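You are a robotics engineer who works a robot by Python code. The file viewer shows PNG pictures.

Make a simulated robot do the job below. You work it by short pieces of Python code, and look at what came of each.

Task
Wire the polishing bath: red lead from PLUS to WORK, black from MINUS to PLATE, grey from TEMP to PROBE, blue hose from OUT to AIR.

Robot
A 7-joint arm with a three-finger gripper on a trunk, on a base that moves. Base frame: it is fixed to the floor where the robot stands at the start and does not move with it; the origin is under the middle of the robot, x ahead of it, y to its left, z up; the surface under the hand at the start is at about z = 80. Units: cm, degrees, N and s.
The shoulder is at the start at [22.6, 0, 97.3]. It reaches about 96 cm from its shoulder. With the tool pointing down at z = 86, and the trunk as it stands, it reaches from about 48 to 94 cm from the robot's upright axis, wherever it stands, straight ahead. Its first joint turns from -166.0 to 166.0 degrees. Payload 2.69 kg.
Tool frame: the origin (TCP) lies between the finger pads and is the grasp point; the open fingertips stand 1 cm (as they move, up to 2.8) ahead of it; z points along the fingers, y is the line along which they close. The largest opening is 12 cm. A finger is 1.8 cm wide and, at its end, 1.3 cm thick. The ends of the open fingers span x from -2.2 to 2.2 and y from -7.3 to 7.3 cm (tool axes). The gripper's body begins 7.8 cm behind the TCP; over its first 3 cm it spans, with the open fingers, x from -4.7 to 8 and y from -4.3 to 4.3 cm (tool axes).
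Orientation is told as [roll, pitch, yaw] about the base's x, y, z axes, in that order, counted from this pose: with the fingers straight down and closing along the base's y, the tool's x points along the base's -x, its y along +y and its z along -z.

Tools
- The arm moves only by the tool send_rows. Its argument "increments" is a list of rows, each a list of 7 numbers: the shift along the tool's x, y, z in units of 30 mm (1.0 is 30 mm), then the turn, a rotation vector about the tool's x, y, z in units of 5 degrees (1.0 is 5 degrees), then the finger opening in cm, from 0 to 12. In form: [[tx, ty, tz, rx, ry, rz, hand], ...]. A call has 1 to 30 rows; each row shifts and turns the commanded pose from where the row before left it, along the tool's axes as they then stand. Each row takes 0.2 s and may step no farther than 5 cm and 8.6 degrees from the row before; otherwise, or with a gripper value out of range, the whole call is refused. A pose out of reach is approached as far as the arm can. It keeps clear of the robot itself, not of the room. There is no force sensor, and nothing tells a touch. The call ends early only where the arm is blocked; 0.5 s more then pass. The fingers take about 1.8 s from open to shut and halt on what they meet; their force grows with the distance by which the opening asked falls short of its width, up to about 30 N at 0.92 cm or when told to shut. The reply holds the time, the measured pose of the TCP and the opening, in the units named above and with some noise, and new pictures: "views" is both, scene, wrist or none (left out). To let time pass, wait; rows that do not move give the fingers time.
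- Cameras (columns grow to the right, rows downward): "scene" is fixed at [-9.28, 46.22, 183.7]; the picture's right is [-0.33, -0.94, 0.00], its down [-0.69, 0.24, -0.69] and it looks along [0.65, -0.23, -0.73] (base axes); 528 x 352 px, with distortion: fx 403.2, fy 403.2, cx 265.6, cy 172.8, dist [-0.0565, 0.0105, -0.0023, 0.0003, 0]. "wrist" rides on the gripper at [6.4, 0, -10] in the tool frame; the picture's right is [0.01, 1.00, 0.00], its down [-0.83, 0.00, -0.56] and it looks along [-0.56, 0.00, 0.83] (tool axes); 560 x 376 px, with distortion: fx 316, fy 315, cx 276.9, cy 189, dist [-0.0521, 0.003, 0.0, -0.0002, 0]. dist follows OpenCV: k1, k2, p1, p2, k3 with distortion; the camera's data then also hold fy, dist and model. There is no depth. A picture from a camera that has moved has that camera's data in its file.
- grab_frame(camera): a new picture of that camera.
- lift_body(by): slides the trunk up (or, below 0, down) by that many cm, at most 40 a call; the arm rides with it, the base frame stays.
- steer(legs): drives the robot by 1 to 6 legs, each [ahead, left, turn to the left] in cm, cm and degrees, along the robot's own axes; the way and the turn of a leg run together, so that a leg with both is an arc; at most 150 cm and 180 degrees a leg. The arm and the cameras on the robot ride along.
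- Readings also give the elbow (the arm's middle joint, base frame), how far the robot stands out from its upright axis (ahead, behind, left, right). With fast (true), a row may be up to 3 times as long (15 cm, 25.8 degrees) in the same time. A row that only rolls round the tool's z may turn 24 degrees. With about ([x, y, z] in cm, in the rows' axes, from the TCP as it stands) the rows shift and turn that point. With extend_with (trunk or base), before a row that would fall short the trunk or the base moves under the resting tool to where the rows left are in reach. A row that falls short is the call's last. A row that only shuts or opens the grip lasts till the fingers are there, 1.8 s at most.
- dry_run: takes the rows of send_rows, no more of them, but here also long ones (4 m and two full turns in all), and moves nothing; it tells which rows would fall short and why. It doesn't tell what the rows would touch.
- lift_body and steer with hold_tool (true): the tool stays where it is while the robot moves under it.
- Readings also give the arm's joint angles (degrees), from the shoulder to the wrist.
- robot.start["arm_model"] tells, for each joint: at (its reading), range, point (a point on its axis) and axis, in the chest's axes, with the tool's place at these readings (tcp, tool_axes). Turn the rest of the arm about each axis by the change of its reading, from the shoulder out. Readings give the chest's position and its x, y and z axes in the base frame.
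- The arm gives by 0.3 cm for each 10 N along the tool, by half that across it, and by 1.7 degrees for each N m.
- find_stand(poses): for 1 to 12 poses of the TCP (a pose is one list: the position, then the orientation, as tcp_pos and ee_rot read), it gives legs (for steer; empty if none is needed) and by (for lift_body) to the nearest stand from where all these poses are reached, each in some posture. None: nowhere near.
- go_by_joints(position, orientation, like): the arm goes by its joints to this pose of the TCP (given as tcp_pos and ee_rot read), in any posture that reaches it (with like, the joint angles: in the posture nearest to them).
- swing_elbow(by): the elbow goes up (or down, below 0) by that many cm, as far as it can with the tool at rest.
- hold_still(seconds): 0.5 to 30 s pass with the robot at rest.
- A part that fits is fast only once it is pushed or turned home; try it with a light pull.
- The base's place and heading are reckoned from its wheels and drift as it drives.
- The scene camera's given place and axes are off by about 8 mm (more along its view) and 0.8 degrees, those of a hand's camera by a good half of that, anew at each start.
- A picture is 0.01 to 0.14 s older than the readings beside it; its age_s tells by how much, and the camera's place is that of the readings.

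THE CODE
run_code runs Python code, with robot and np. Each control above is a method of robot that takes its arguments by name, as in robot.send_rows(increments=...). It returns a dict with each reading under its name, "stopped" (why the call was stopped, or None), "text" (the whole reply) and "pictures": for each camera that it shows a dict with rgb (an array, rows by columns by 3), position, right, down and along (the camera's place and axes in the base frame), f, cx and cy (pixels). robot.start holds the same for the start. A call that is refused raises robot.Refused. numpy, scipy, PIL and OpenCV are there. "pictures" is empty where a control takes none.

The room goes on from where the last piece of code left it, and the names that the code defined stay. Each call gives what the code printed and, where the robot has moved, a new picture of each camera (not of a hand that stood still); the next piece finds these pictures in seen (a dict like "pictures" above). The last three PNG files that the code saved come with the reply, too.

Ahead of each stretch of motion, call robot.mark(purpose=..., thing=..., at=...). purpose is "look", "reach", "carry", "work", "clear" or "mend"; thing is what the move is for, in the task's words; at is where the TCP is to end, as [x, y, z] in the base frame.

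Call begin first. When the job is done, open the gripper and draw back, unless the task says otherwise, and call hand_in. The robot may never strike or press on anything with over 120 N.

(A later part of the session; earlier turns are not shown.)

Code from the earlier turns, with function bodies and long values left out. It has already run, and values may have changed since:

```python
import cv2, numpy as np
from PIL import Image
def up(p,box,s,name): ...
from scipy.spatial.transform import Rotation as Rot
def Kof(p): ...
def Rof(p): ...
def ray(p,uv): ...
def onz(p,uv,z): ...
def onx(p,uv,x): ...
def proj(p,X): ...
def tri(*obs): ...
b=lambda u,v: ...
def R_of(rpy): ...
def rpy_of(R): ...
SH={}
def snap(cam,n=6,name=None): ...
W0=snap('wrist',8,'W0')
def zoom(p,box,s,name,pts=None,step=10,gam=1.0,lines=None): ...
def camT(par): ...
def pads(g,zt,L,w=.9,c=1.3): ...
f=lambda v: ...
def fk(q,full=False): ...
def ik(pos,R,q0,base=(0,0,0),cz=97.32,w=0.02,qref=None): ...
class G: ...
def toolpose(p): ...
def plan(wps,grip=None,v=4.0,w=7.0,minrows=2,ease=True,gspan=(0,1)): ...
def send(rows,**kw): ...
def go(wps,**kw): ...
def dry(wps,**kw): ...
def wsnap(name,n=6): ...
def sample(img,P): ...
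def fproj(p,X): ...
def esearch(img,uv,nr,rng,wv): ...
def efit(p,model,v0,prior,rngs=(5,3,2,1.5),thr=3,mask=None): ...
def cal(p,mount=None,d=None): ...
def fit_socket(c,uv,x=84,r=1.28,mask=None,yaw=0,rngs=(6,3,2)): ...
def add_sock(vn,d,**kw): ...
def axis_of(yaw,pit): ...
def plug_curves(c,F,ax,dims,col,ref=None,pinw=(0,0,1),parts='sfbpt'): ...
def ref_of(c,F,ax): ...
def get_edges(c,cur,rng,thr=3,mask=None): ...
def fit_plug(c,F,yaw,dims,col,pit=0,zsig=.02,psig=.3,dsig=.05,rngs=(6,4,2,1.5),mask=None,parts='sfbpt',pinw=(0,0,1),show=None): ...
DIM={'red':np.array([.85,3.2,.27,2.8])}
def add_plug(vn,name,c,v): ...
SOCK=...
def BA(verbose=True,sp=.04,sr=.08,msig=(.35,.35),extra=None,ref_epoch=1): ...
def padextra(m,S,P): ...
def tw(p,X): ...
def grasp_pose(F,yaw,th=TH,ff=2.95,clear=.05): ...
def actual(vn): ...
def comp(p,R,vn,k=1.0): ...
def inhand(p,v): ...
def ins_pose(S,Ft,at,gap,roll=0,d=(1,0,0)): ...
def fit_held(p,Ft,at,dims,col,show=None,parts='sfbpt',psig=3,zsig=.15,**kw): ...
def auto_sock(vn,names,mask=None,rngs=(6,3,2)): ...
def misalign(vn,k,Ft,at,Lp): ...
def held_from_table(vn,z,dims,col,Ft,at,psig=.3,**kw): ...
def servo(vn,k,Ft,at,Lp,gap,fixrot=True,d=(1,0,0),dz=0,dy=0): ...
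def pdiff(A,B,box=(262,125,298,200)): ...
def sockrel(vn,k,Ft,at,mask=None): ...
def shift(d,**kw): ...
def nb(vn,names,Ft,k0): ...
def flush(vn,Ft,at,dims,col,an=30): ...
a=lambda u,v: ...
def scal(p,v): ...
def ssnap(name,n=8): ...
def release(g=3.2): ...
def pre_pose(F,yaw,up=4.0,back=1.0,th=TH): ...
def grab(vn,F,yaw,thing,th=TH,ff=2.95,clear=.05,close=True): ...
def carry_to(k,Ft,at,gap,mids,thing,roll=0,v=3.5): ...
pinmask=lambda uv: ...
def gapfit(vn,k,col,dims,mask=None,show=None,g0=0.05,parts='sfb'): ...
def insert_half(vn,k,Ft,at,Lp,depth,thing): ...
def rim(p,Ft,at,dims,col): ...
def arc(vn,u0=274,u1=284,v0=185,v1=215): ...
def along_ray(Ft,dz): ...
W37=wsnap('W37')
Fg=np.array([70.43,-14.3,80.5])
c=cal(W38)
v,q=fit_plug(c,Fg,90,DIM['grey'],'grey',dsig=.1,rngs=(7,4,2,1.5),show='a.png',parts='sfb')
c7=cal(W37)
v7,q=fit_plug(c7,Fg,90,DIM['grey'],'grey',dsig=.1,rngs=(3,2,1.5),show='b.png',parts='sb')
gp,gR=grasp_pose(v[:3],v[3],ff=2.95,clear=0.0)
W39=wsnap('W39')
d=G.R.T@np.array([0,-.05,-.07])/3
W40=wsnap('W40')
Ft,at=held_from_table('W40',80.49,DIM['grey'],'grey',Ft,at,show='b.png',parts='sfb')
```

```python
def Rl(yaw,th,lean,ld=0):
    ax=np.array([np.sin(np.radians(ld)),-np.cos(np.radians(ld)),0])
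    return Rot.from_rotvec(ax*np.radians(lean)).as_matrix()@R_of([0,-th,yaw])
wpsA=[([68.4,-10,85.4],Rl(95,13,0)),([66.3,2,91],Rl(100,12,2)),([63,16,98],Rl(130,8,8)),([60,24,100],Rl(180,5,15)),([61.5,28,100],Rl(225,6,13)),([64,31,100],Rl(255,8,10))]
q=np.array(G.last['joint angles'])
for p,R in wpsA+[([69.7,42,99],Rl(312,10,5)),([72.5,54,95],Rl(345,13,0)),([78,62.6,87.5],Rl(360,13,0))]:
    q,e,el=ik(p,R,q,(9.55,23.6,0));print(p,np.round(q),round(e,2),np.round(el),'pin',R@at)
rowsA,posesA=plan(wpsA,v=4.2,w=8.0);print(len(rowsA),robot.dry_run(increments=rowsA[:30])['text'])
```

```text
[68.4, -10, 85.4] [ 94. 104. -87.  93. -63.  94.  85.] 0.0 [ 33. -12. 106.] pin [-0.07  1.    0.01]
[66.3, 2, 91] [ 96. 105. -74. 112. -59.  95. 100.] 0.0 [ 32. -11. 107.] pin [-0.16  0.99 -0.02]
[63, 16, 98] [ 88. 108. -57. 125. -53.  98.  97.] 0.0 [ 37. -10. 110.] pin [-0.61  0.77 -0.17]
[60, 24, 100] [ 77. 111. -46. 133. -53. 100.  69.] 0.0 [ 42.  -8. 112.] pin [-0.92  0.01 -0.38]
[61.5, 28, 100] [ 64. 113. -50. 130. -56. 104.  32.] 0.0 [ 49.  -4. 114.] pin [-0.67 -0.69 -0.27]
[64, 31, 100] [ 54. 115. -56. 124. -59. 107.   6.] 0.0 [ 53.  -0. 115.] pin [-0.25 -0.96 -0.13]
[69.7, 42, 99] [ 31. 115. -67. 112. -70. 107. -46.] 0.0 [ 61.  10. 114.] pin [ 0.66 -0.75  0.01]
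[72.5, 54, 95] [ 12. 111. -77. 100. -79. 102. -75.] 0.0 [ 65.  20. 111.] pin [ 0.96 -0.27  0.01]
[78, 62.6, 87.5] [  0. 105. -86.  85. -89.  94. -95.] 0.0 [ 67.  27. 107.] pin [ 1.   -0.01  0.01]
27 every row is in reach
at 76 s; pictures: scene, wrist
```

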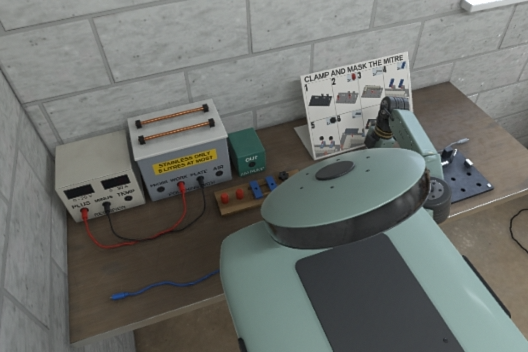

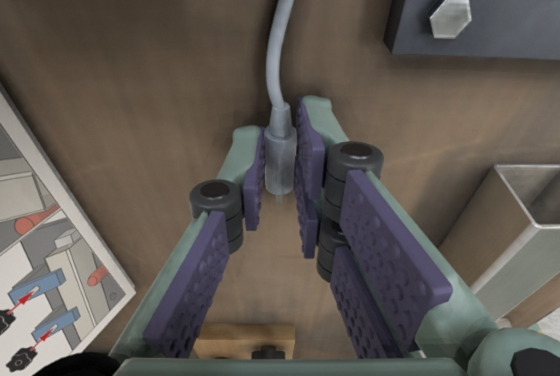

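```python
rowsA,posesA=plan([([70.2,-16,84.2],Rl(90.5,13,0))]+wpsA,v=4.0,w=8.0);t=robot.dry_run(increments=rowsA[:30])['text'];print(len(rowsA),t)
assert len(rowsA)<=30 and 'every row' in t
robot.mark(purpose="carry",thing="grey lead to TEMP",at=[80.7,62.6,87.4])
r=send(rowsA)
W41=wsnap('W41');zoom(W41,(0,0,560,376),2.5,'b.png',step=20)
```

```text
27 every row is in reach
t 81.5 cmd [ 64.  31. 100.] [   9.7    -5.31 -106.13] | meas [64.07, 31.03, 100.09] [9.7, -5.3, -106.1] grip 1.34 
  q [52.4, 113.7, -55.4, 124.2, -59.6, 108.4, 6.8] elbow [54.19, 0.06, 113.44] trunk [-55.0, 6.3]
W41 cam-derived [63.99 31.02 99.95] [   9.8    -5.25 -106.17]
at 82 s; pictures: scene, wrist, b.png
```

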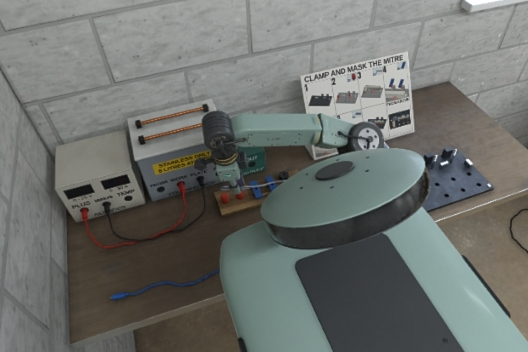

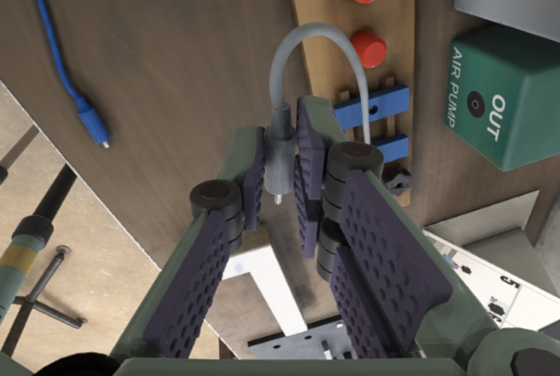

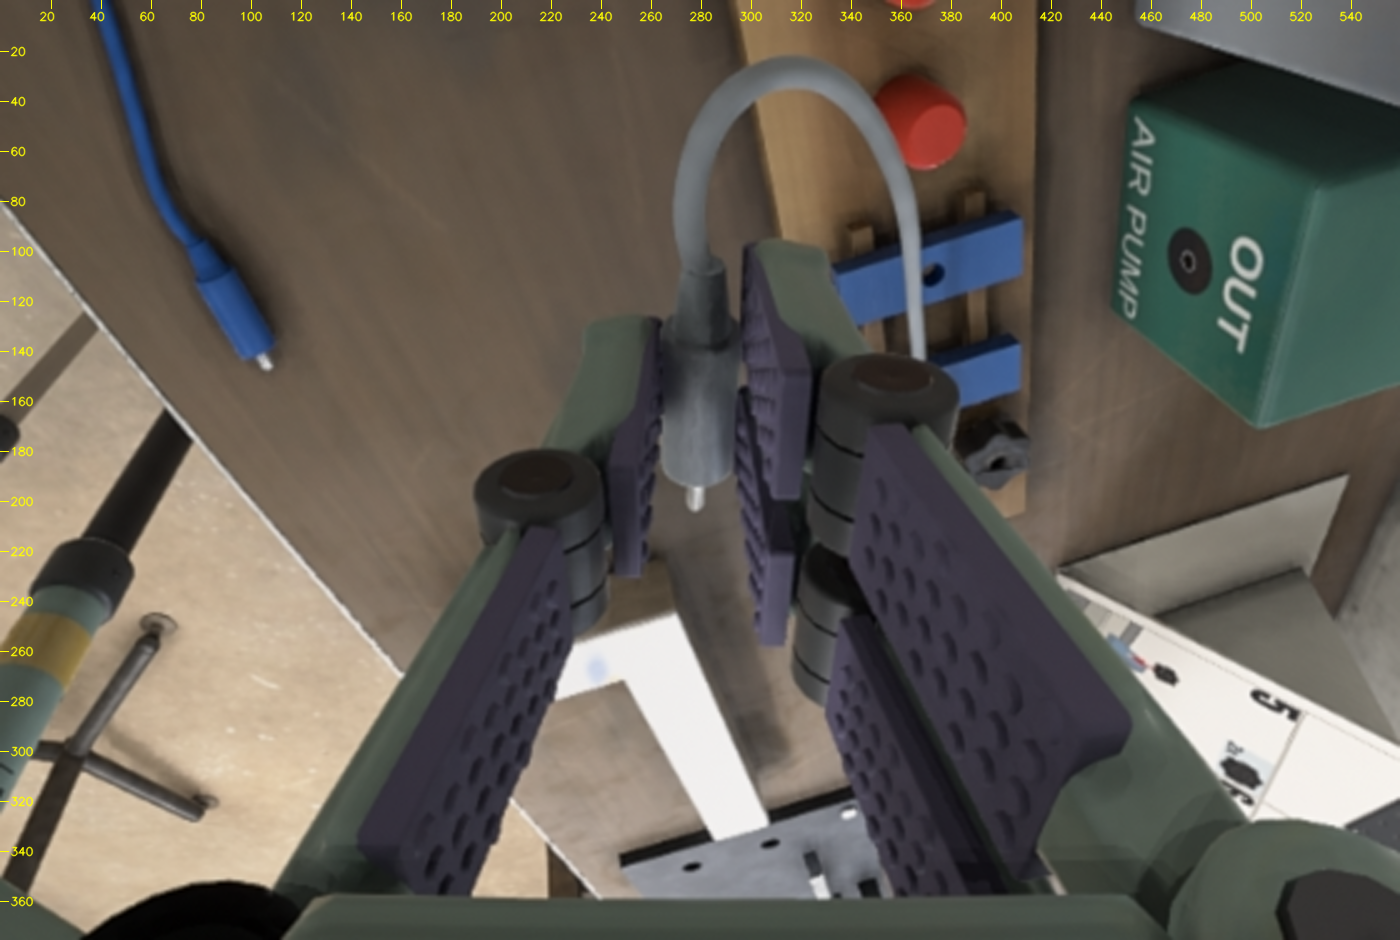

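```python
S7=ssnap('S7',10);zoom(S7,(200,140,320,230),11,'a.png',gam=.8)
c=cal(W41)
L=[]
for uv in [(275,80),(290,42),(318,28),(350,55),(362,90),(366,140)]:
    o,d=ray(c,uv);ts=np.array([12,16,20,25,30,35,40]);P_=o+ts[:,None]*d;P_=P_[P_[:,2]>79];print(uv);print(np.c_[P_,fproj(S7,P_)])
```

```text
(275, 80)
[[ 64.92  33.81  97.91 225.07 188.87]
 [ 65.17  32.34  94.2  231.02 195.27]
 [ 65.42  30.88  90.49 236.66 201.34]
 [ 65.73  29.04  85.85 243.3  208.47]
 [ 66.04  27.21  81.2  249.53 215.15]]
(290, 42)
[[ 65.79  34.84  97.65 220.82 188.27]
 [ 66.32  33.72  93.85 225.48 194.46]
 [ 66.86  32.6   90.05 229.89 200.31]
 [ 67.54  31.19  85.3  235.06 207.16]
 [ 68.21  29.79  80.54 239.89 213.56]]
(318, 28)
[[ 66.8   35.04  97.78 219.15 185.61]
 [ 67.68  33.99  94.03 223.3  190.98]
 [ 68.56  32.93  90.27 227.21 196.04]
 [ 69.66  31.61  85.57 231.78 201.96]
 [ 70.75  30.29  80.88 236.04 207.48]]
(350, 55)
[[ 67.62  34.02  98.35 221.66 181.33]
 [ 68.77  32.62  94.78 226.53 185.43]
 [ 69.91  31.23  91.21 231.1  189.29]
 [ 71.35  29.48  86.75 236.45 193.79]
 [ 72.79  27.74  82.29 241.43 197.98]]
(362, 90)
[[ 67.73  32.89  98.9  225.19 178.7 ]
 [ 68.92  31.11  95.52 231.1  182.04]
 [ 70.1   29.34  92.14 236.65 185.18]
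 [ 71.59  27.13  87.91 243.15 188.85]
 [ 73.07  24.91  83.68 249.2  192.27]
 [ 74.55  22.69  79.45 254.85 195.45]]
(366, 140)
[[ 67.42  31.36  99.75 230.39 176.04]
 [ 68.5   29.08  96.65 237.86 178.62]
 [ 69.58  26.79  93.55 244.91 181.05]
 [ 70.93  23.94  89.67 253.17 183.9 ]
 [ 72.29  21.09  85.79 260.89 186.55]
 [ 73.64  18.24  81.91 268.11 189.04]]
at 82 s; pictures: a.png
```

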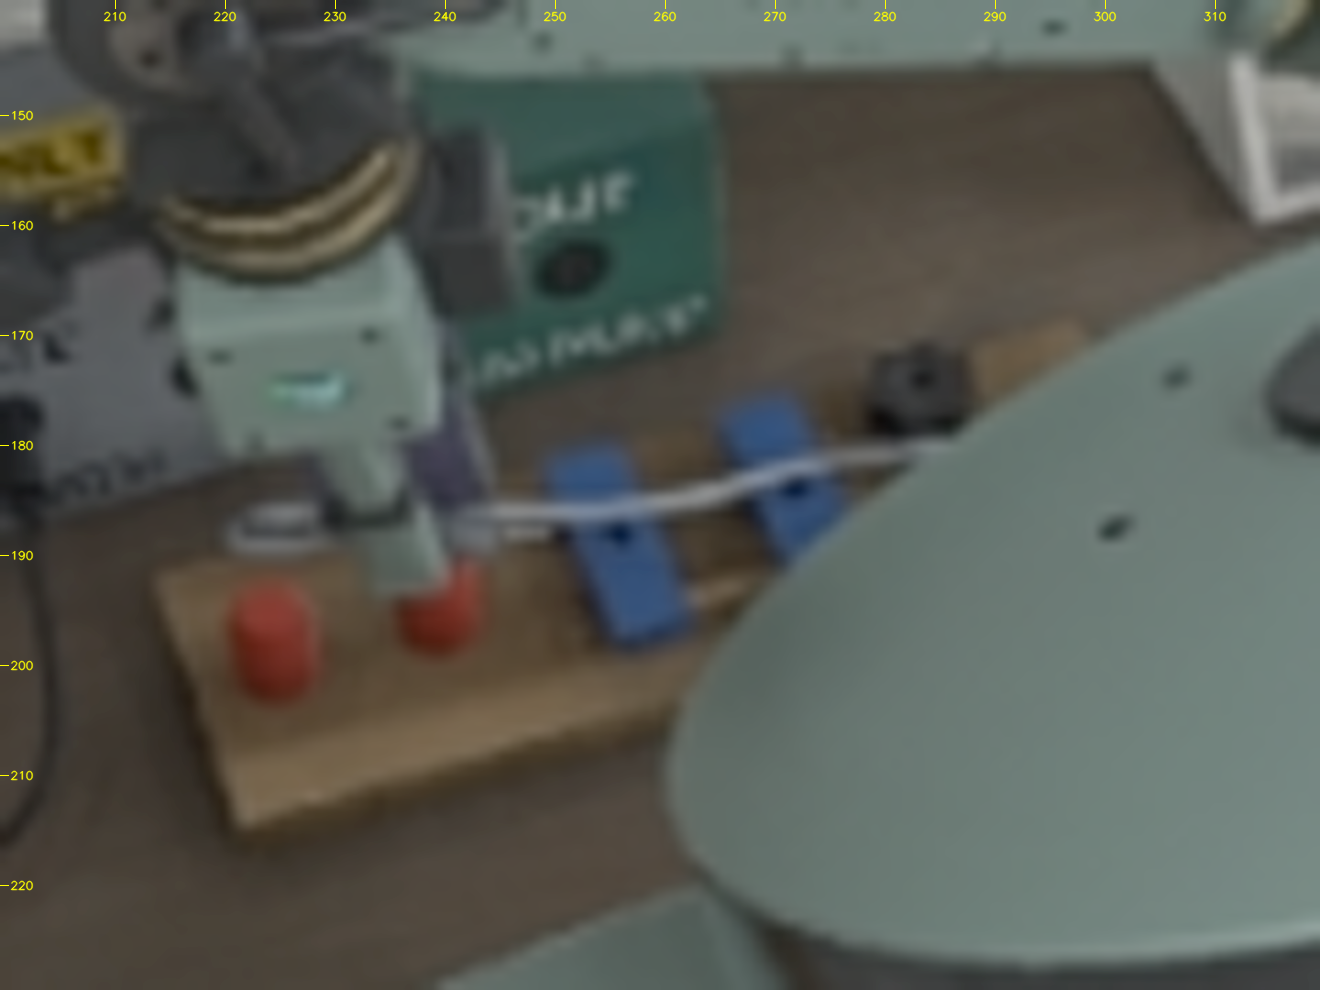

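```python
print('tip in scene',fproj(S7,W41['tcp']+W41['R']@(Ft+at*1.4)))
c0=cal(dict(W0,tcp=toolpose(W0)[0],R=toolpose(W0)[1]))
print('knobs',onz(c0,(125,293),84),onz(c0,(161,316),84),'board',onz(c0,(110,272),81.3),onz(c0,(335,273),81.3),onz(c0,(129,317),81.3),onz(c0,(328,318),81.3))
print('rear knob',tri((cal(W41),(398,184)),(S7,(283.3,173.8))),'cap',tri((cal(W41),(372,52)),(S7,(239,191))))
q0=np.array(G.last['joint angles'])
for p,R in [([60.5,28,105],Rl(290,3,15)),([60,26,106],Rl(285,3,20)),([59,26,107],Rl(290,3,25))]:
    q,e,el=ik(p,R,q0,(9.55,23.6,0));cc=cal(dict(W41,tcp=np.array(p,float),R=R))
    print(p,np.round(q),round(e,2),fproj(cc,np.array([[70,3,80.5],[72,5,80.5],[67,0,80.5],[70.8,8,81]])).round().tolist());dry([(p,R)])
```

```text
tip in scene [[249.63 188.5 ]]
knobs [70.17  8.78 84.  ] [74.94 12.45 84.  ] board [69.32  5.89 81.3 ] [69.15 35.85 81.3 ] [79.33  5.8  81.3 ] [79.1 35.9 81.3]
rear knob (array([76.68, 11.7 , 83.41]), [0.25, 0.25]) cap (array([74.01, 28.12, 84.42]), [0.15, 0.15])
[60.5, 28, 105] [ 66. 116. -41. 128. -55. 105. -33.] 0.0 [[237.0, 214.0], [253.0, 205.0], [212.0, 226.0], [253.0, 191.0]]
7 every row is in reach
[60, 26, 106] [ 73. 116. -37. 131. -55. 104. -31.] 0.0 [[241.0, 198.0], [256.0, 187.0], [218.0, 213.0], [254.0, 173.0]]
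7 every row is in reach
[59, 26, 107] [ 76. 116. -32. 133. -56. 102. -35.] 0.0 [[216.0, 186.0], [232.0, 176.0], [192.0, 201.0], [231.0, 161.0]]
7 every row is in reach
at 82 s; pictures: scene, wrist
```

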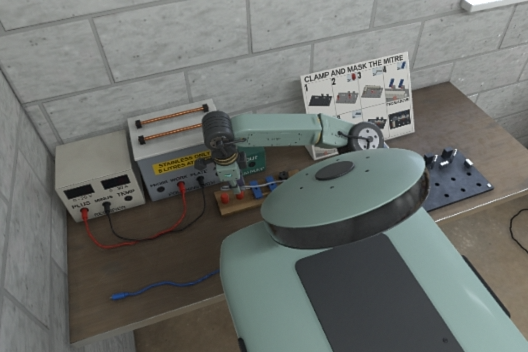

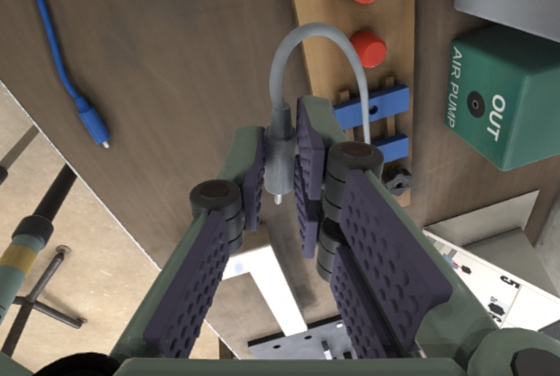

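```python
for p,R in [([67,22,108],Rl(262,16,12)),([67,22,108],Rl(268,16,12)),([67,22,108],Rl(262,16,18)),([67,22,108],Rl(255,18,18))]:
    q,e,el=ik(p,R,q0,(9.55,23.6,0));cc=cal(dict(W41,tcp=np.array(p,float),R=R))
    print(p,np.round(q),round(e,2),fproj(cc,np.array([[70,3,80.5],[73,3,80.5],[67,0,80.5],[71.5,8.3,83.5]])).round().tolist());dry([(p,R)])
```

```text
[67, 22, 108] [ 65. 123. -53. 113. -60. 115. -20.] 0.0 [[276.0, 126.0], [297.0, 121.0], [259.0, 147.0], [287.0, 103.0]]
5 every row is in reach
[67, 22, 108] [ 66. 123. -52. 114. -61. 114. -26.] 0.0 [[262.0, 125.0], [283.0, 122.0], [243.0, 145.0], [276.0, 103.0]]
5 every row is in reach
[67, 22, 108] [ 67. 122. -50. 117. -64. 113. -18.] 0.0 [[256.0, 130.0], [276.0, 124.0], [240.0, 152.0], [266.0, 106.0]]
5 every row is in reach
[67, 22, 108] [ 66. 123. -51. 115. -63. 114. -11.] 0.0 [[273.0, 123.0], [293.0, 114.0], [260.0, 146.0], [280.0, 99.0]]
5 every row is in reach
at 82 s; pictures: scene, wrist
```

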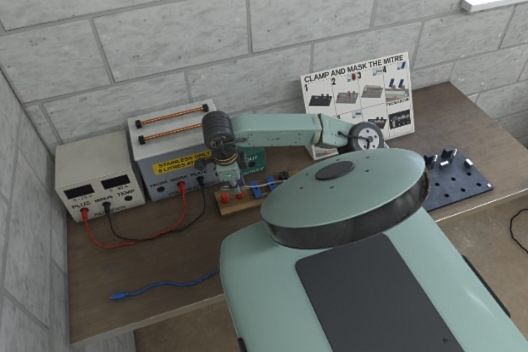

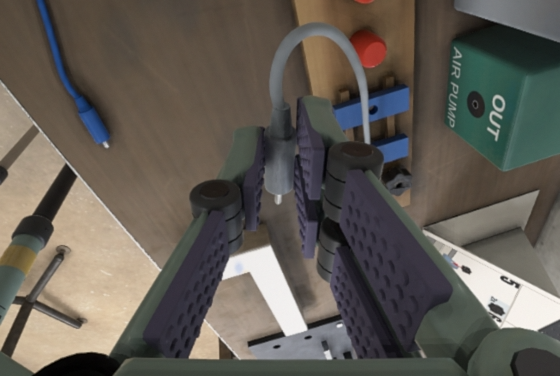

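```python
for p,R in [([67.5,21,109],Rl(265,16,30)),([67.5,21,109],Rl(270,14,30)),([67.5,21,109],Rl(275,14,30))]:
    q,e,el=ik(p,R,q0,(9.55,23.6,0));cc=cal(dict(W41,tcp=np.array(p,float),R=R))
    print(p,np.round(q),round(e,2),fproj(cc,np.array([[70,3,80.5],[73,3,80.5],[67,0,80.5],[71.5,8.3,83.5]])).round().tolist());dry([(p,R)])
robot.mark(purpose="carry",thing="grey lead, lifted clear of the parts board",at=[67.5,21,109])
r=go([([67.5,21,109],Rl(270,14,30))],v=3.2)
W42=wsnap('W42');zoom(W42,(0,0,560,376),2.5,'b.png',step=20)
S8=ssnap('S8',10);zoom(S8,(200,110,340,230),9,'a.png',gam=.8)
```

```text
[67.5, 21, 109] [ 72. 120. -44. 124. -72. 108. -19.] 0.0 [[200.0, 131.0], [220.0, 123.0], [186.0, 156.0], [209.0, 105.0]]
5 every row is in reach
[67.5, 21, 109] [ 73. 119. -43. 125. -72. 107. -25.] 0.0 [[187.0, 134.0], [208.0, 127.0], [171.0, 158.0], [199.0, 108.0]]
6 every row is in reach
[67.5, 21, 109] [ 74. 118. -42. 126. -73. 106. -29.] 0.0 [[174.0, 127.0], [196.0, 122.0], [155.0, 150.0], [188.0, 102.0]]
6 every row is in reach
t 83.2 cmd [ 67.5  21.  109. ] [ 30.75 -12.09 -97.11] | meas [67.48, 20.9, 109.08] [30.9, -11.8, -96.9] grip 1.34 
  q [70.3, 115.2, -41.7, 125.0, -74.0, 110.8, -23.5] elbow [45.11, -5.26, 115.06] trunk [-55.0, 6.3]
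W42 cam-derived [ 67.51  20.96 108.93] [ 30.9  -11.78 -97.01]
at 83 s; pictures: scene, wrist, b.png, a.png
```

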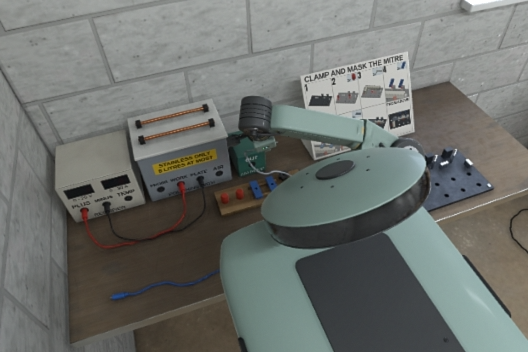

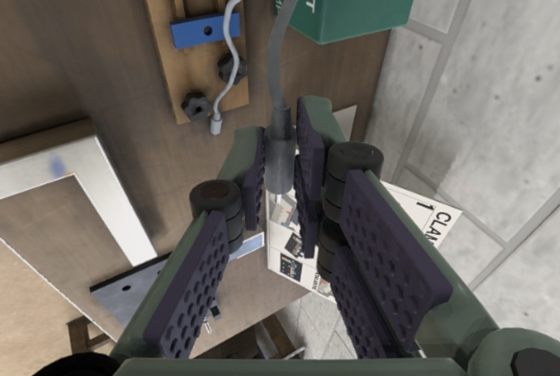

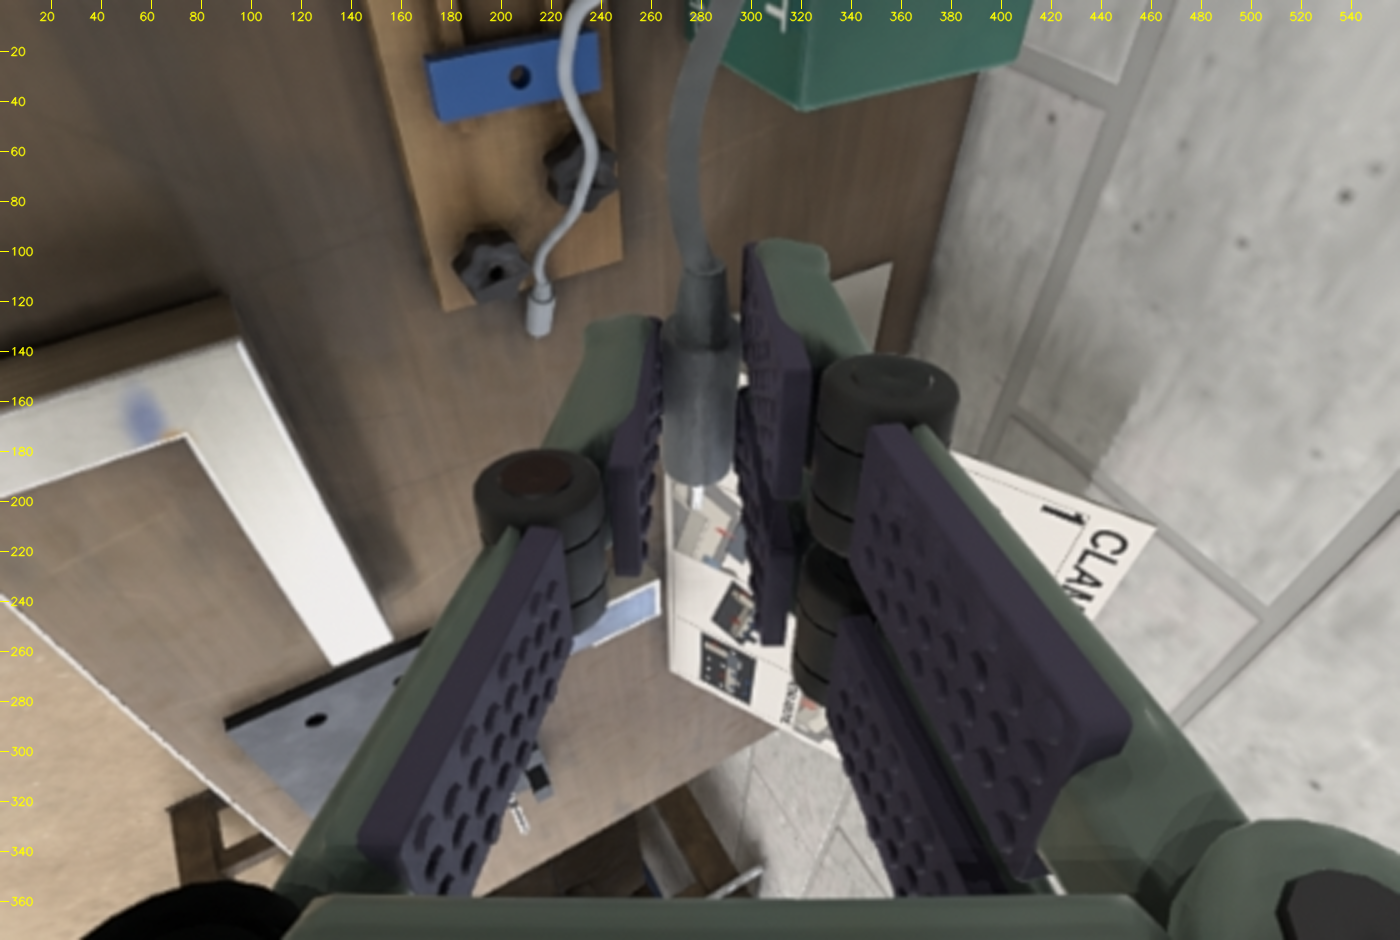

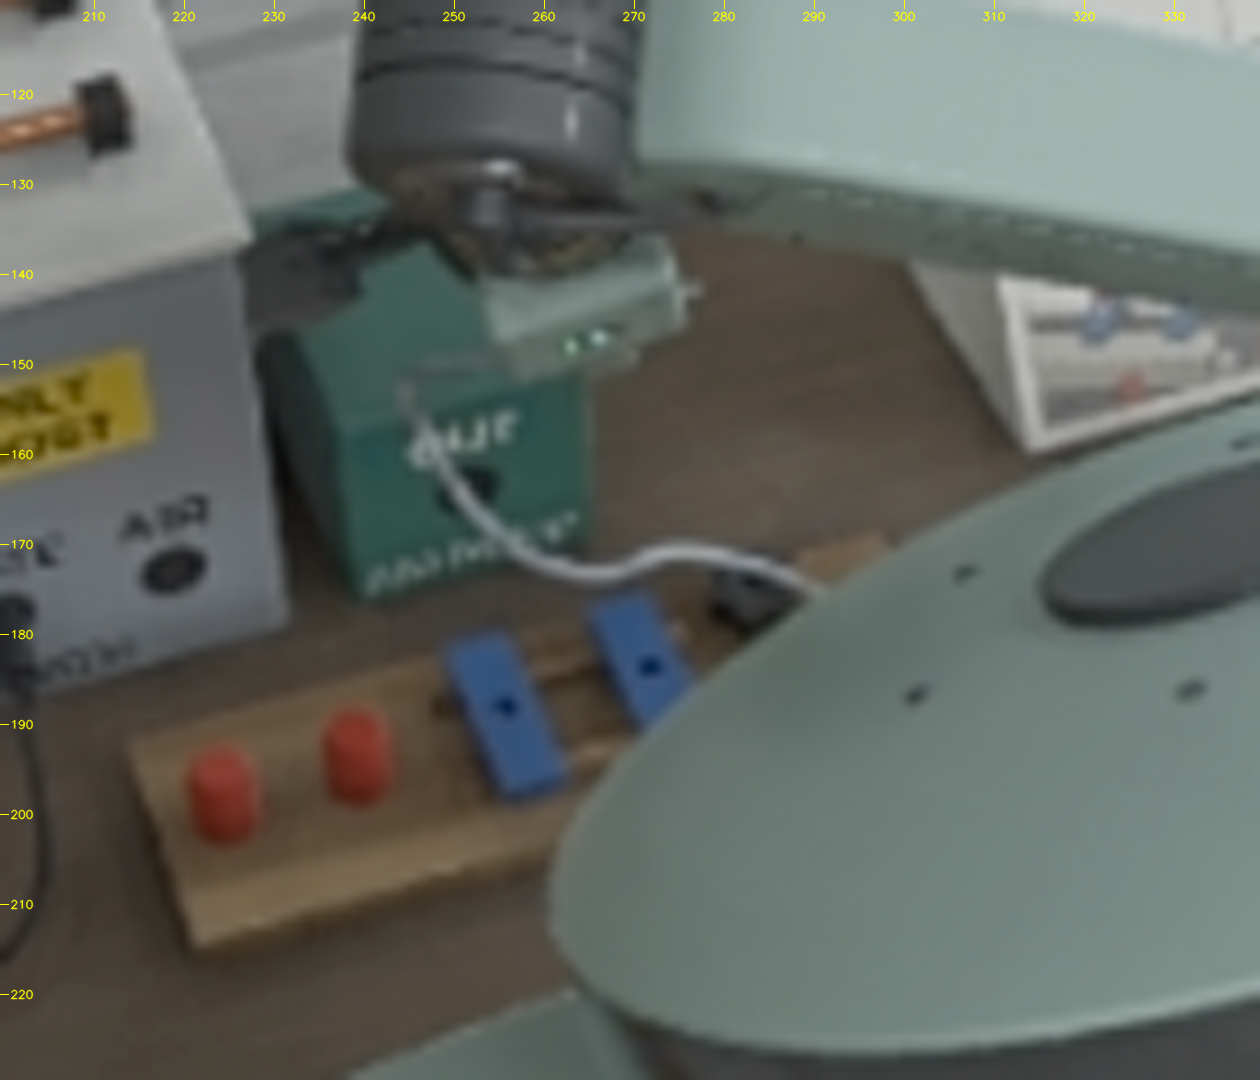

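```python
c=cal(W42);print('far plug',onz(c,(215,133),80.5),onz(c,(216,120),82),'knob',onz(c,(197,109),83.6))
wpsB=[([69,9,116],Rl(272,12,38)),([69,1,123],Rl(275,10,44)),([68.5,1,132],Rl(280,8,50))]
wpsC=[([63,14,132],Rl(305,5,50)),([62,27,130],Rl(325,5,46))]
wpsD=[([63,33,118],Rl(335,8,32)),([67,46,105],Rl(345,11,14)),([73,58,94],Rl(355,13,3)),([78,62.6,87.6],Rl(360,13,0))]
q=np.array(G.last['joint angles'])
for p,R in wpsB+wpsC+wpsD:
    q,e,el=ik(p,R,q,(9.55,23.6,0));print(p,np.round(q),round(e,2),np.round(el),'pin',R@at)
dry(wpsB+wpsC,v=3.8)
```

```text
far plug [73.97  1.84 80.5 ] [73.94  4.96 82.  ] knob [71.35  8.38 83.6 ]
[69, 9, 116] [ 91. 114. -37. 116. -77. 100. -50.] 0.0 [ 34.  -8. 114.] pin [ 0.02 -1.    0.  ]
[69, 1, 123] [ 95. 112. -34. 103. -78.  97. -68.] 0.0 [ 31.  -9. 114.] pin [ 0.08 -1.    0.02]
[68.5, 1, 132] [ 91. 117. -28.  90. -80. 100. -77.] 0.0 [ 33.  -7. 117.] pin [ 0.16 -0.98  0.07]
[63, 14, 132] [ 91. 122. -18. 102. -71. 102. -84.] 0.0 [ 33.  -5. 119.] pin [ 0.46 -0.82  0.34]
[62, 27, 130] [ 64. 124. -18. 108. -77. 115. -82.] 1.93 [ 45.  -1. 120.] pin [ 0.65 -0.58  0.49]
[63, 33, 118] [ 53. 124. -31. 117. -71. 114. -74.] 0.0 [ 50.   2. 120.] pin [ 0.8  -0.43  0.41]
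[67, 46, 105] [ 26. 118. -58. 114. -75. 109. -71.] 0.0 [ 61.  13. 116.] pin [ 0.94 -0.27  0.21]
[73, 58, 94] [  7. 110. -78.  98. -84. 100. -83.] 0.0 [ 66.  23. 110.] pin [ 0.99 -0.1   0.06]
[78, 62.6, 87.6] [  0. 105. -86.  85. -89.  94. -95.] 0.0 [ 67.  27. 107.] pin [ 1.   -0.01  0.01]
18 would fall short: row 13, 14, 15, 16, 17, 18 (row 13: the arm would meet the robot's body; short by 3.5 cm and 5.0 degrees; another posture of the arm reaches the last pose; with extend_with the robot looks for a place from which the rows are in reach)
at 83 s; pictures: scene, wrist
```

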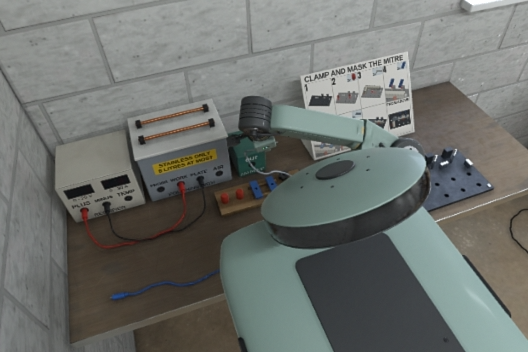

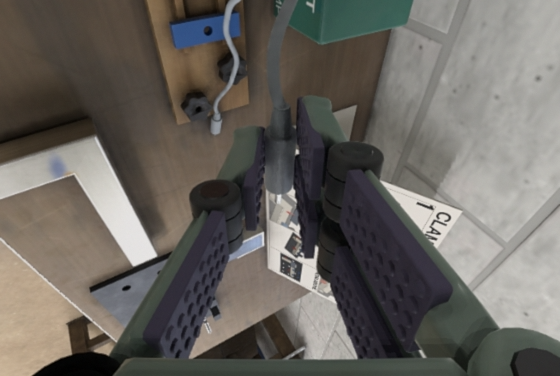

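```python
wpsB=[([70,9,116],Rl(272,12,38)),([70.5,0,123],Rl(275,10,44)),([70,-1,131],Rl(282,8,50))]
for xc,zc in ((69,130),(68,128),(70,130)):
    wpsC=[([xc,13,zc+1],Rl(315,5,50)),([xc,27,zc-2],Rl(340,5,46))]
    dry(wpsB+wpsC+[([68,34,116],Rl(345,8,32))],v=4.3)
rows,_=plan(wpsB,v=3.2);t=robot.dry_run(increments=rows)['text'];print(t);assert 'every row' in t
robot.mark(purpose="carry",thing="grey lead, lifted clear of the parts board",at=[70,-1,131])
r=send(rows)
W43=wsnap('W43')
S9=ssnap('S9',10);zoom(S9,(230,30,410,230),6,'a.png',gam=.8)
```

```text
23 every row is in reach
22 every row is in reach
23 every row is in reach
every row is in reach
t 86.5 cmd [ 70.  -1. 131.] [ 50.65 -14.31 -88.48] | meas [70.13, -1.02, 130.97] [50.8, -14.1, -88.2] grip 1.34 
  q [83.9, 112.1, -25.7, 89.5, -88.2, 104.7, -81.4] elbow [37.08, -8.02, 113.66] trunk [-55.0, 6.3]
W43 cam-derived [ 70.18  -0.93 130.95] [ 50.91 -14.2  -88.43]
at 88 s; pictures: scene, wrist, a.png
```

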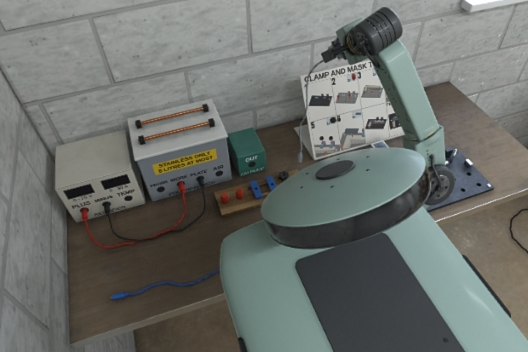

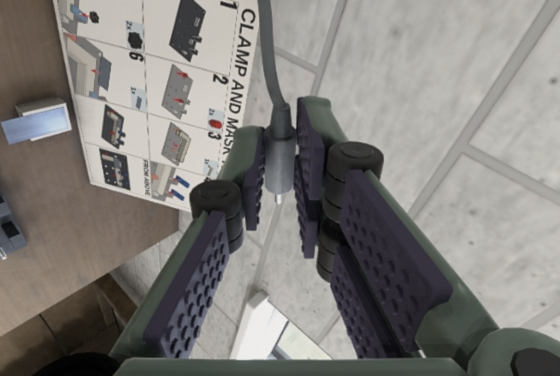

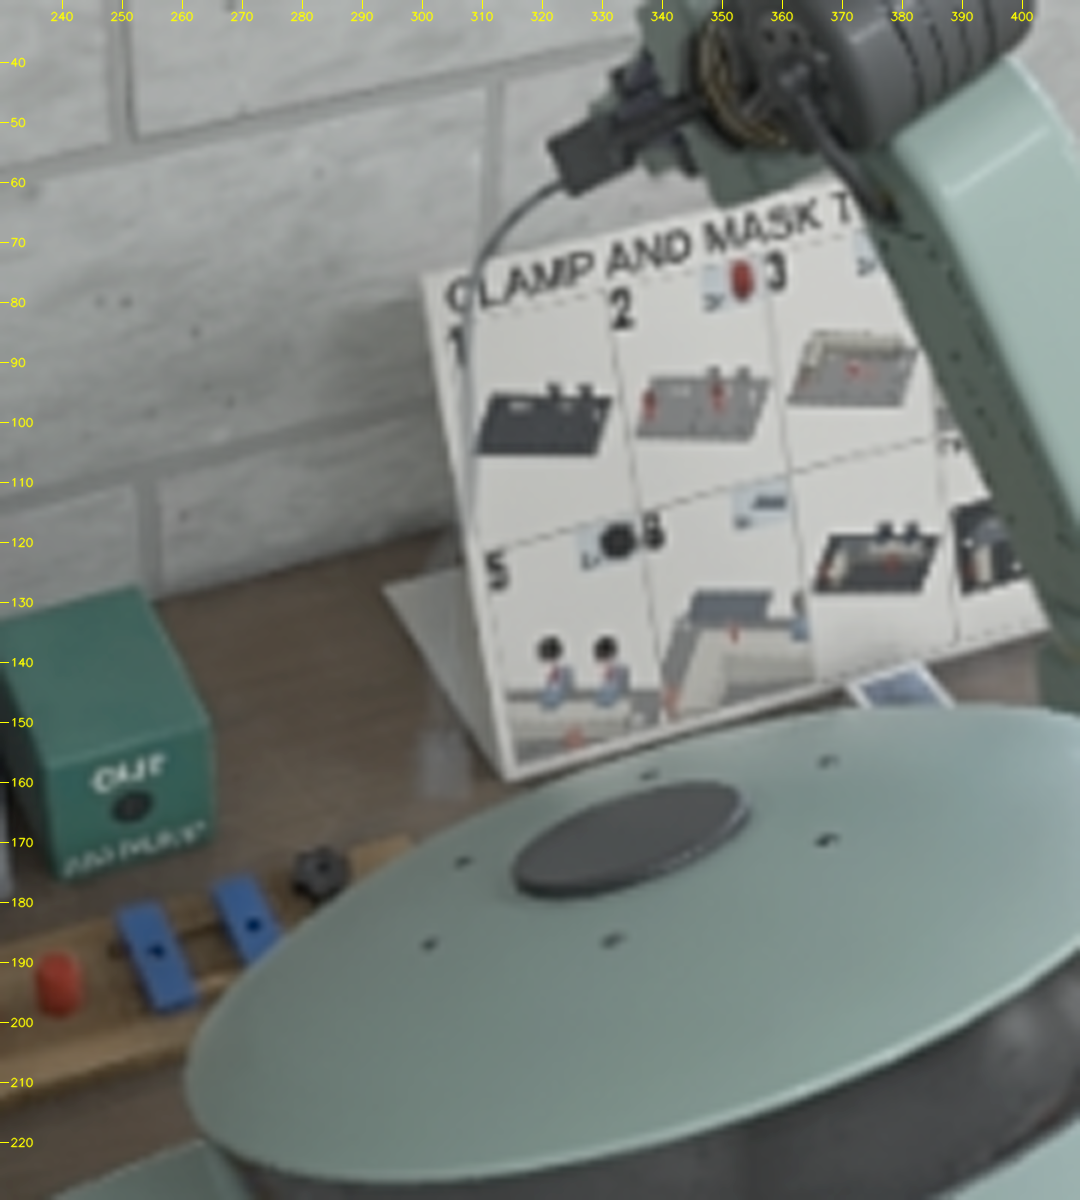

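```python
for x in (66,70,74): print(onx(S9,(303,162),x))
wpsC=[([69,11,131],Rl(315,5,50)),([68,24,128],Rl(345,5,46))]
rows,_=plan(wpsC,v=3.0);t=robot.dry_run(increments=rows)['text'];print(len(rows),t);assert 'every row' in t
robot.mark(purpose="carry",thing="grey lead to TEMP",at=[80.7,62.6,87.4])
r=send(rows)
W44=wsnap('W44',2)
S10=ssnap('S10',1);zoom(S10,(180,30,360,230),6,'a.png',gam=.8)
```

```text
[66.    9.7  98.89]
[70.    7.8  94.39]
[74.    5.9  89.89]
11 every row is in reach
t 91.6 cmd [ 68.  24. 128.] [ 16.43 -48.83 -23.06] | meas [67.91, 24.09, 128.01] [16.6, -49.0, -23.2] grip 1.34 
  q [67.0, 121.9, -24.9, 106.8, -80.7, 107.9, -107.9] elbow [44.72, -2.48, 119.27] trunk [-55.0, 6.3]
W44 cam-derived [ 68.12  24.22 127.96] [ 16.82 -49.04 -23.35]
at 92 s; pictures: scene, wrist, a.png
```

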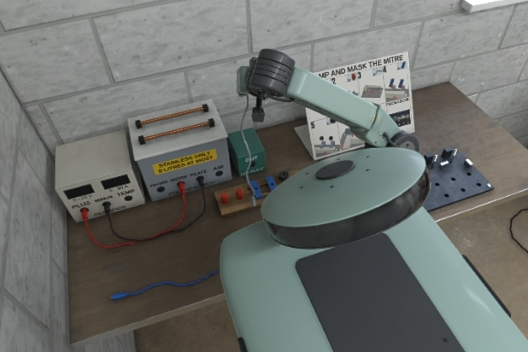

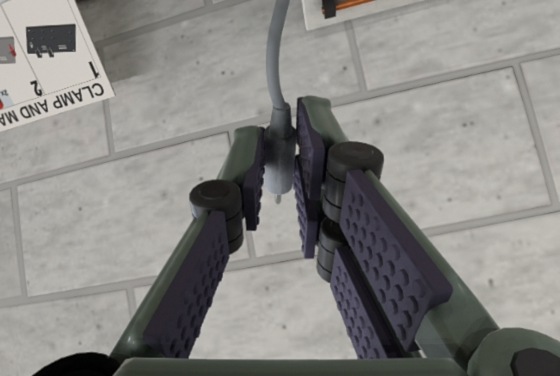

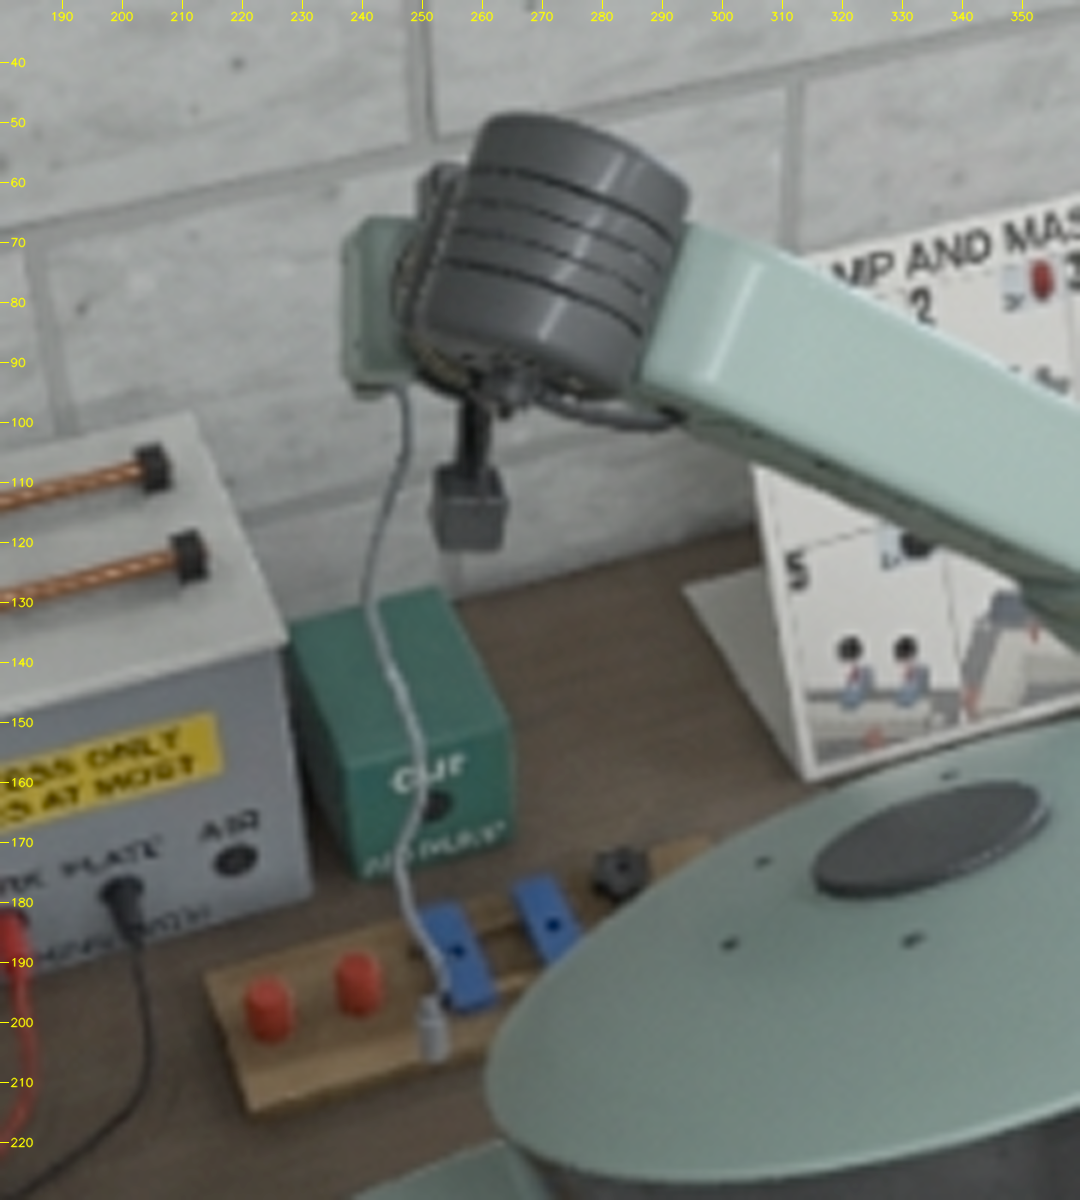

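```python
for x in (58,61,64): print(onx(S10,(252,206),x))
at=np.array([-.9757,-.006,.219]);at/=np.linalg.norm(at)
r=carry_to('TEMP',Ft,at,2.6,[([68,25.5,118],Rl(347,7,36)),([68.3,33,109],Rl(350,9,24)),([70,46,100],Rl(353,11,11)),([73.5,58,92.5],Rl(357,13,2))],"grey lead to TEMP",v=3.6)
W45=wsnap('W45')
S11=ssnap('S11',6);zoom(S11,(60,150,280,310),6,'a.png',gam=.7)
zoom(W45,(220,90,340,250),7,'b.png',gam=.8)
```

```text
[58.   28.21 95.89]
[61.   27.44 91.98]
[64.   26.67 88.07]
t 98.8 cmd [78.12 62.57 87.42] [  0.   -12.65   0.34] | meas [78.27, 62.44, 87.45] [0.1, -12.8, 0.4] grip 1.34 
  q [0.5, 106.7, -88.7, 85.2, -86.2, 91.2, -95.6] elbow [66.74, 26.86, 107.68] trunk [-55.0, 6.3]
W45 cam-derived [78.24 62.56 87.32] [  0.26 -12.84   0.3 ]
at 99 s; pictures: scene, wrist, a.png, b.png
```

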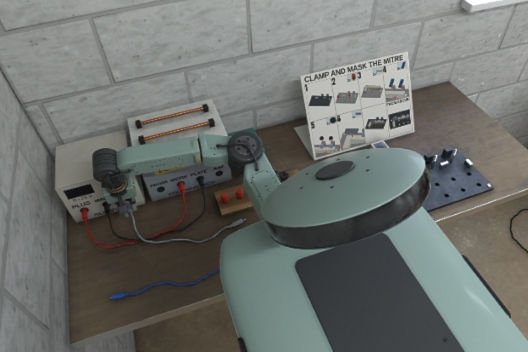

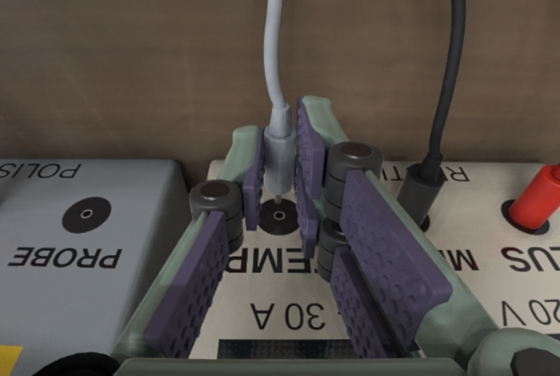

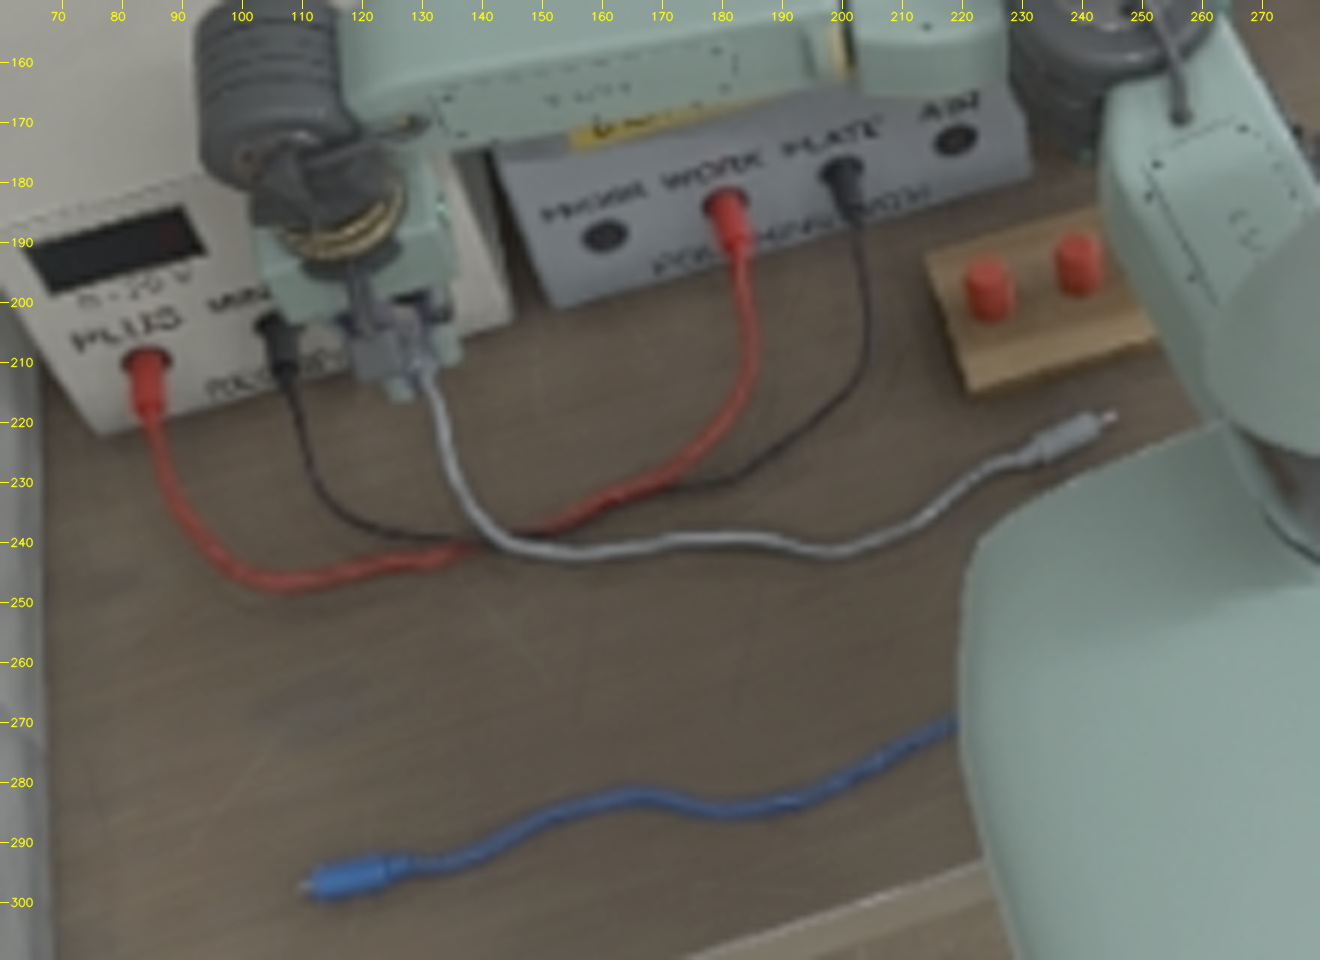

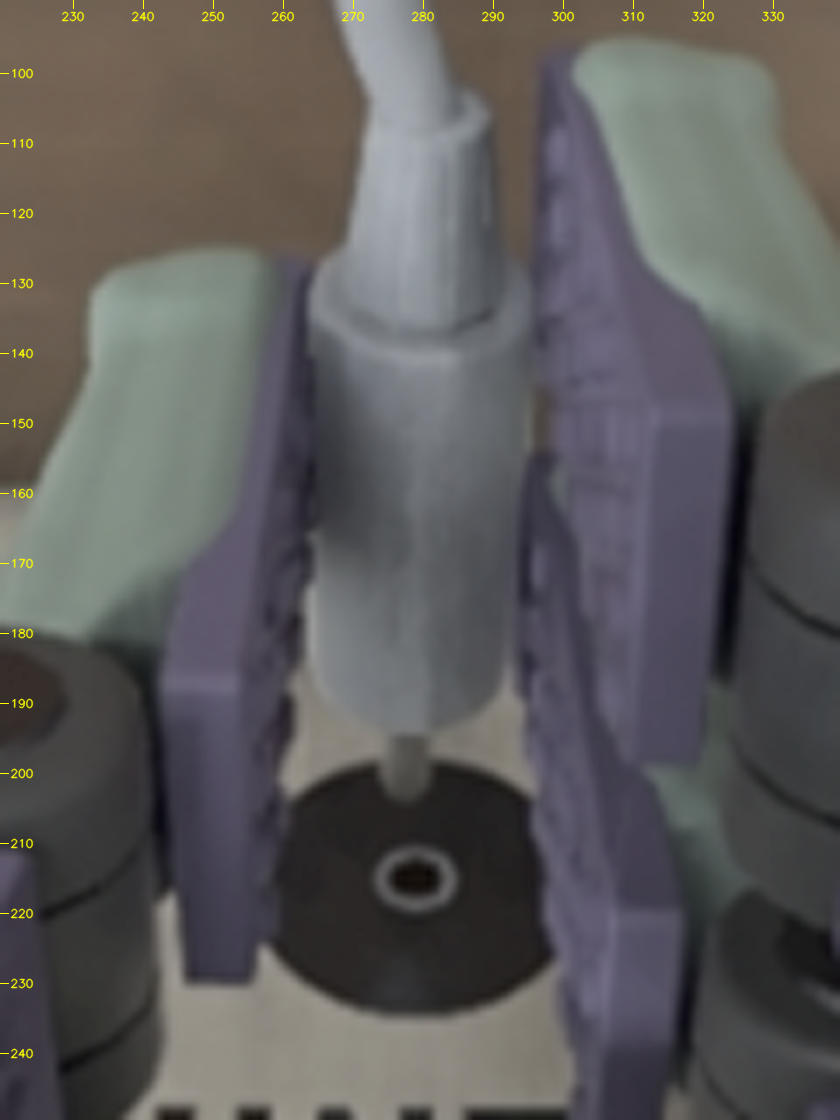

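```python
auto_sock('W45',['TEMP'],mask=lambda uv:(abs(uv[:,0]-278)<17)&~((abs(uv[:,0]-278)<7)&(uv[:,1]<210)));auto_sock('W45',['PROBE'])
s=BA(0,extra=padextra);print(G.D['W45'],SOCK['TEMP'],SOCK['PROBE'])
def strip(names,box,s=10,gam=.8,name='a.png'):
    Image.fromarray(np.hstack([zoom(SH[n],box,s,None,gam=gam) for n in names])).save(name)
strip(['W39','W40','W41','W45'],(258,95,302,212),8)
for n in ('W39','W40','W45'):
    g=SH[n]['rgb'][:,276:282].astype(float).mean(1)
    print(n,'back',np.round(g[131:146,2]),'\n front',np.round(g[188:208,2]-g[188:208,0]),np.round(g[188:208,2]))
```

```text
W45 TEMP pred [278.83 216.15] got [278.74 215.37] 0.0749 [ 0.08 20.   48.  ]
W45 PROBE pred [ 86.49 214.33] got [ 86.48 213.76] 0.0643 [ 0.03 48.   48.  ]
[ 0.02  0.    0.02  0.01 -0.01 -0.01] [83.64 62.55 84.79] [83.65 51.95 84.8 ]
W39 back [154. 153. 152. 150. 135. 120. 126. 139. 156. 154. 144. 140. 140. 141. 141.] 
 front [ 12.  12.  11.   9.   5.  -1.  -6.  -8. -10. -10. -11. -12. -14. -18. -23. -28. -31. -32. -33. -34.] [140. 140. 141. 141. 134. 115. 100.  99.  98.  98.  97.  96.  95.  92.  88.  86.  84.  84.  85.  86.]
W40 back [126. 126. 128. 128. 124. 115. 103. 109. 118. 130. 132. 123. 115. 112. 110.] 
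 front [  8.   9.   9.  10.   9.   6.   1.  -4.  -6.  -7.  -7.  -8.  -8.  -9. -11. -16. -22. -27. -30. -30.] [108. 111. 114. 116. 117. 116. 110.  96.  94.  95.  94.  94.  93.  91.  88.  84.  80.  80.  80.  80.]
W45 back [137. 136. 136. 134. 130. 119. 107. 109. 118. 132. 137. 128. 121. 118. 115.] 
 front [ 6.  6.  6.  6.  5.  3. -0. -3. -6. -6. -6. -5. -5. -4. -4. -4. -3. -3. -2. -2.] [ 98.  99. 100. 100. 100.  98.  93.  69.  62.  63.  59.  54.  52.  49.  45.  37.  27.  21.  21.  21.]
at 99 s; pictures: a.png
```

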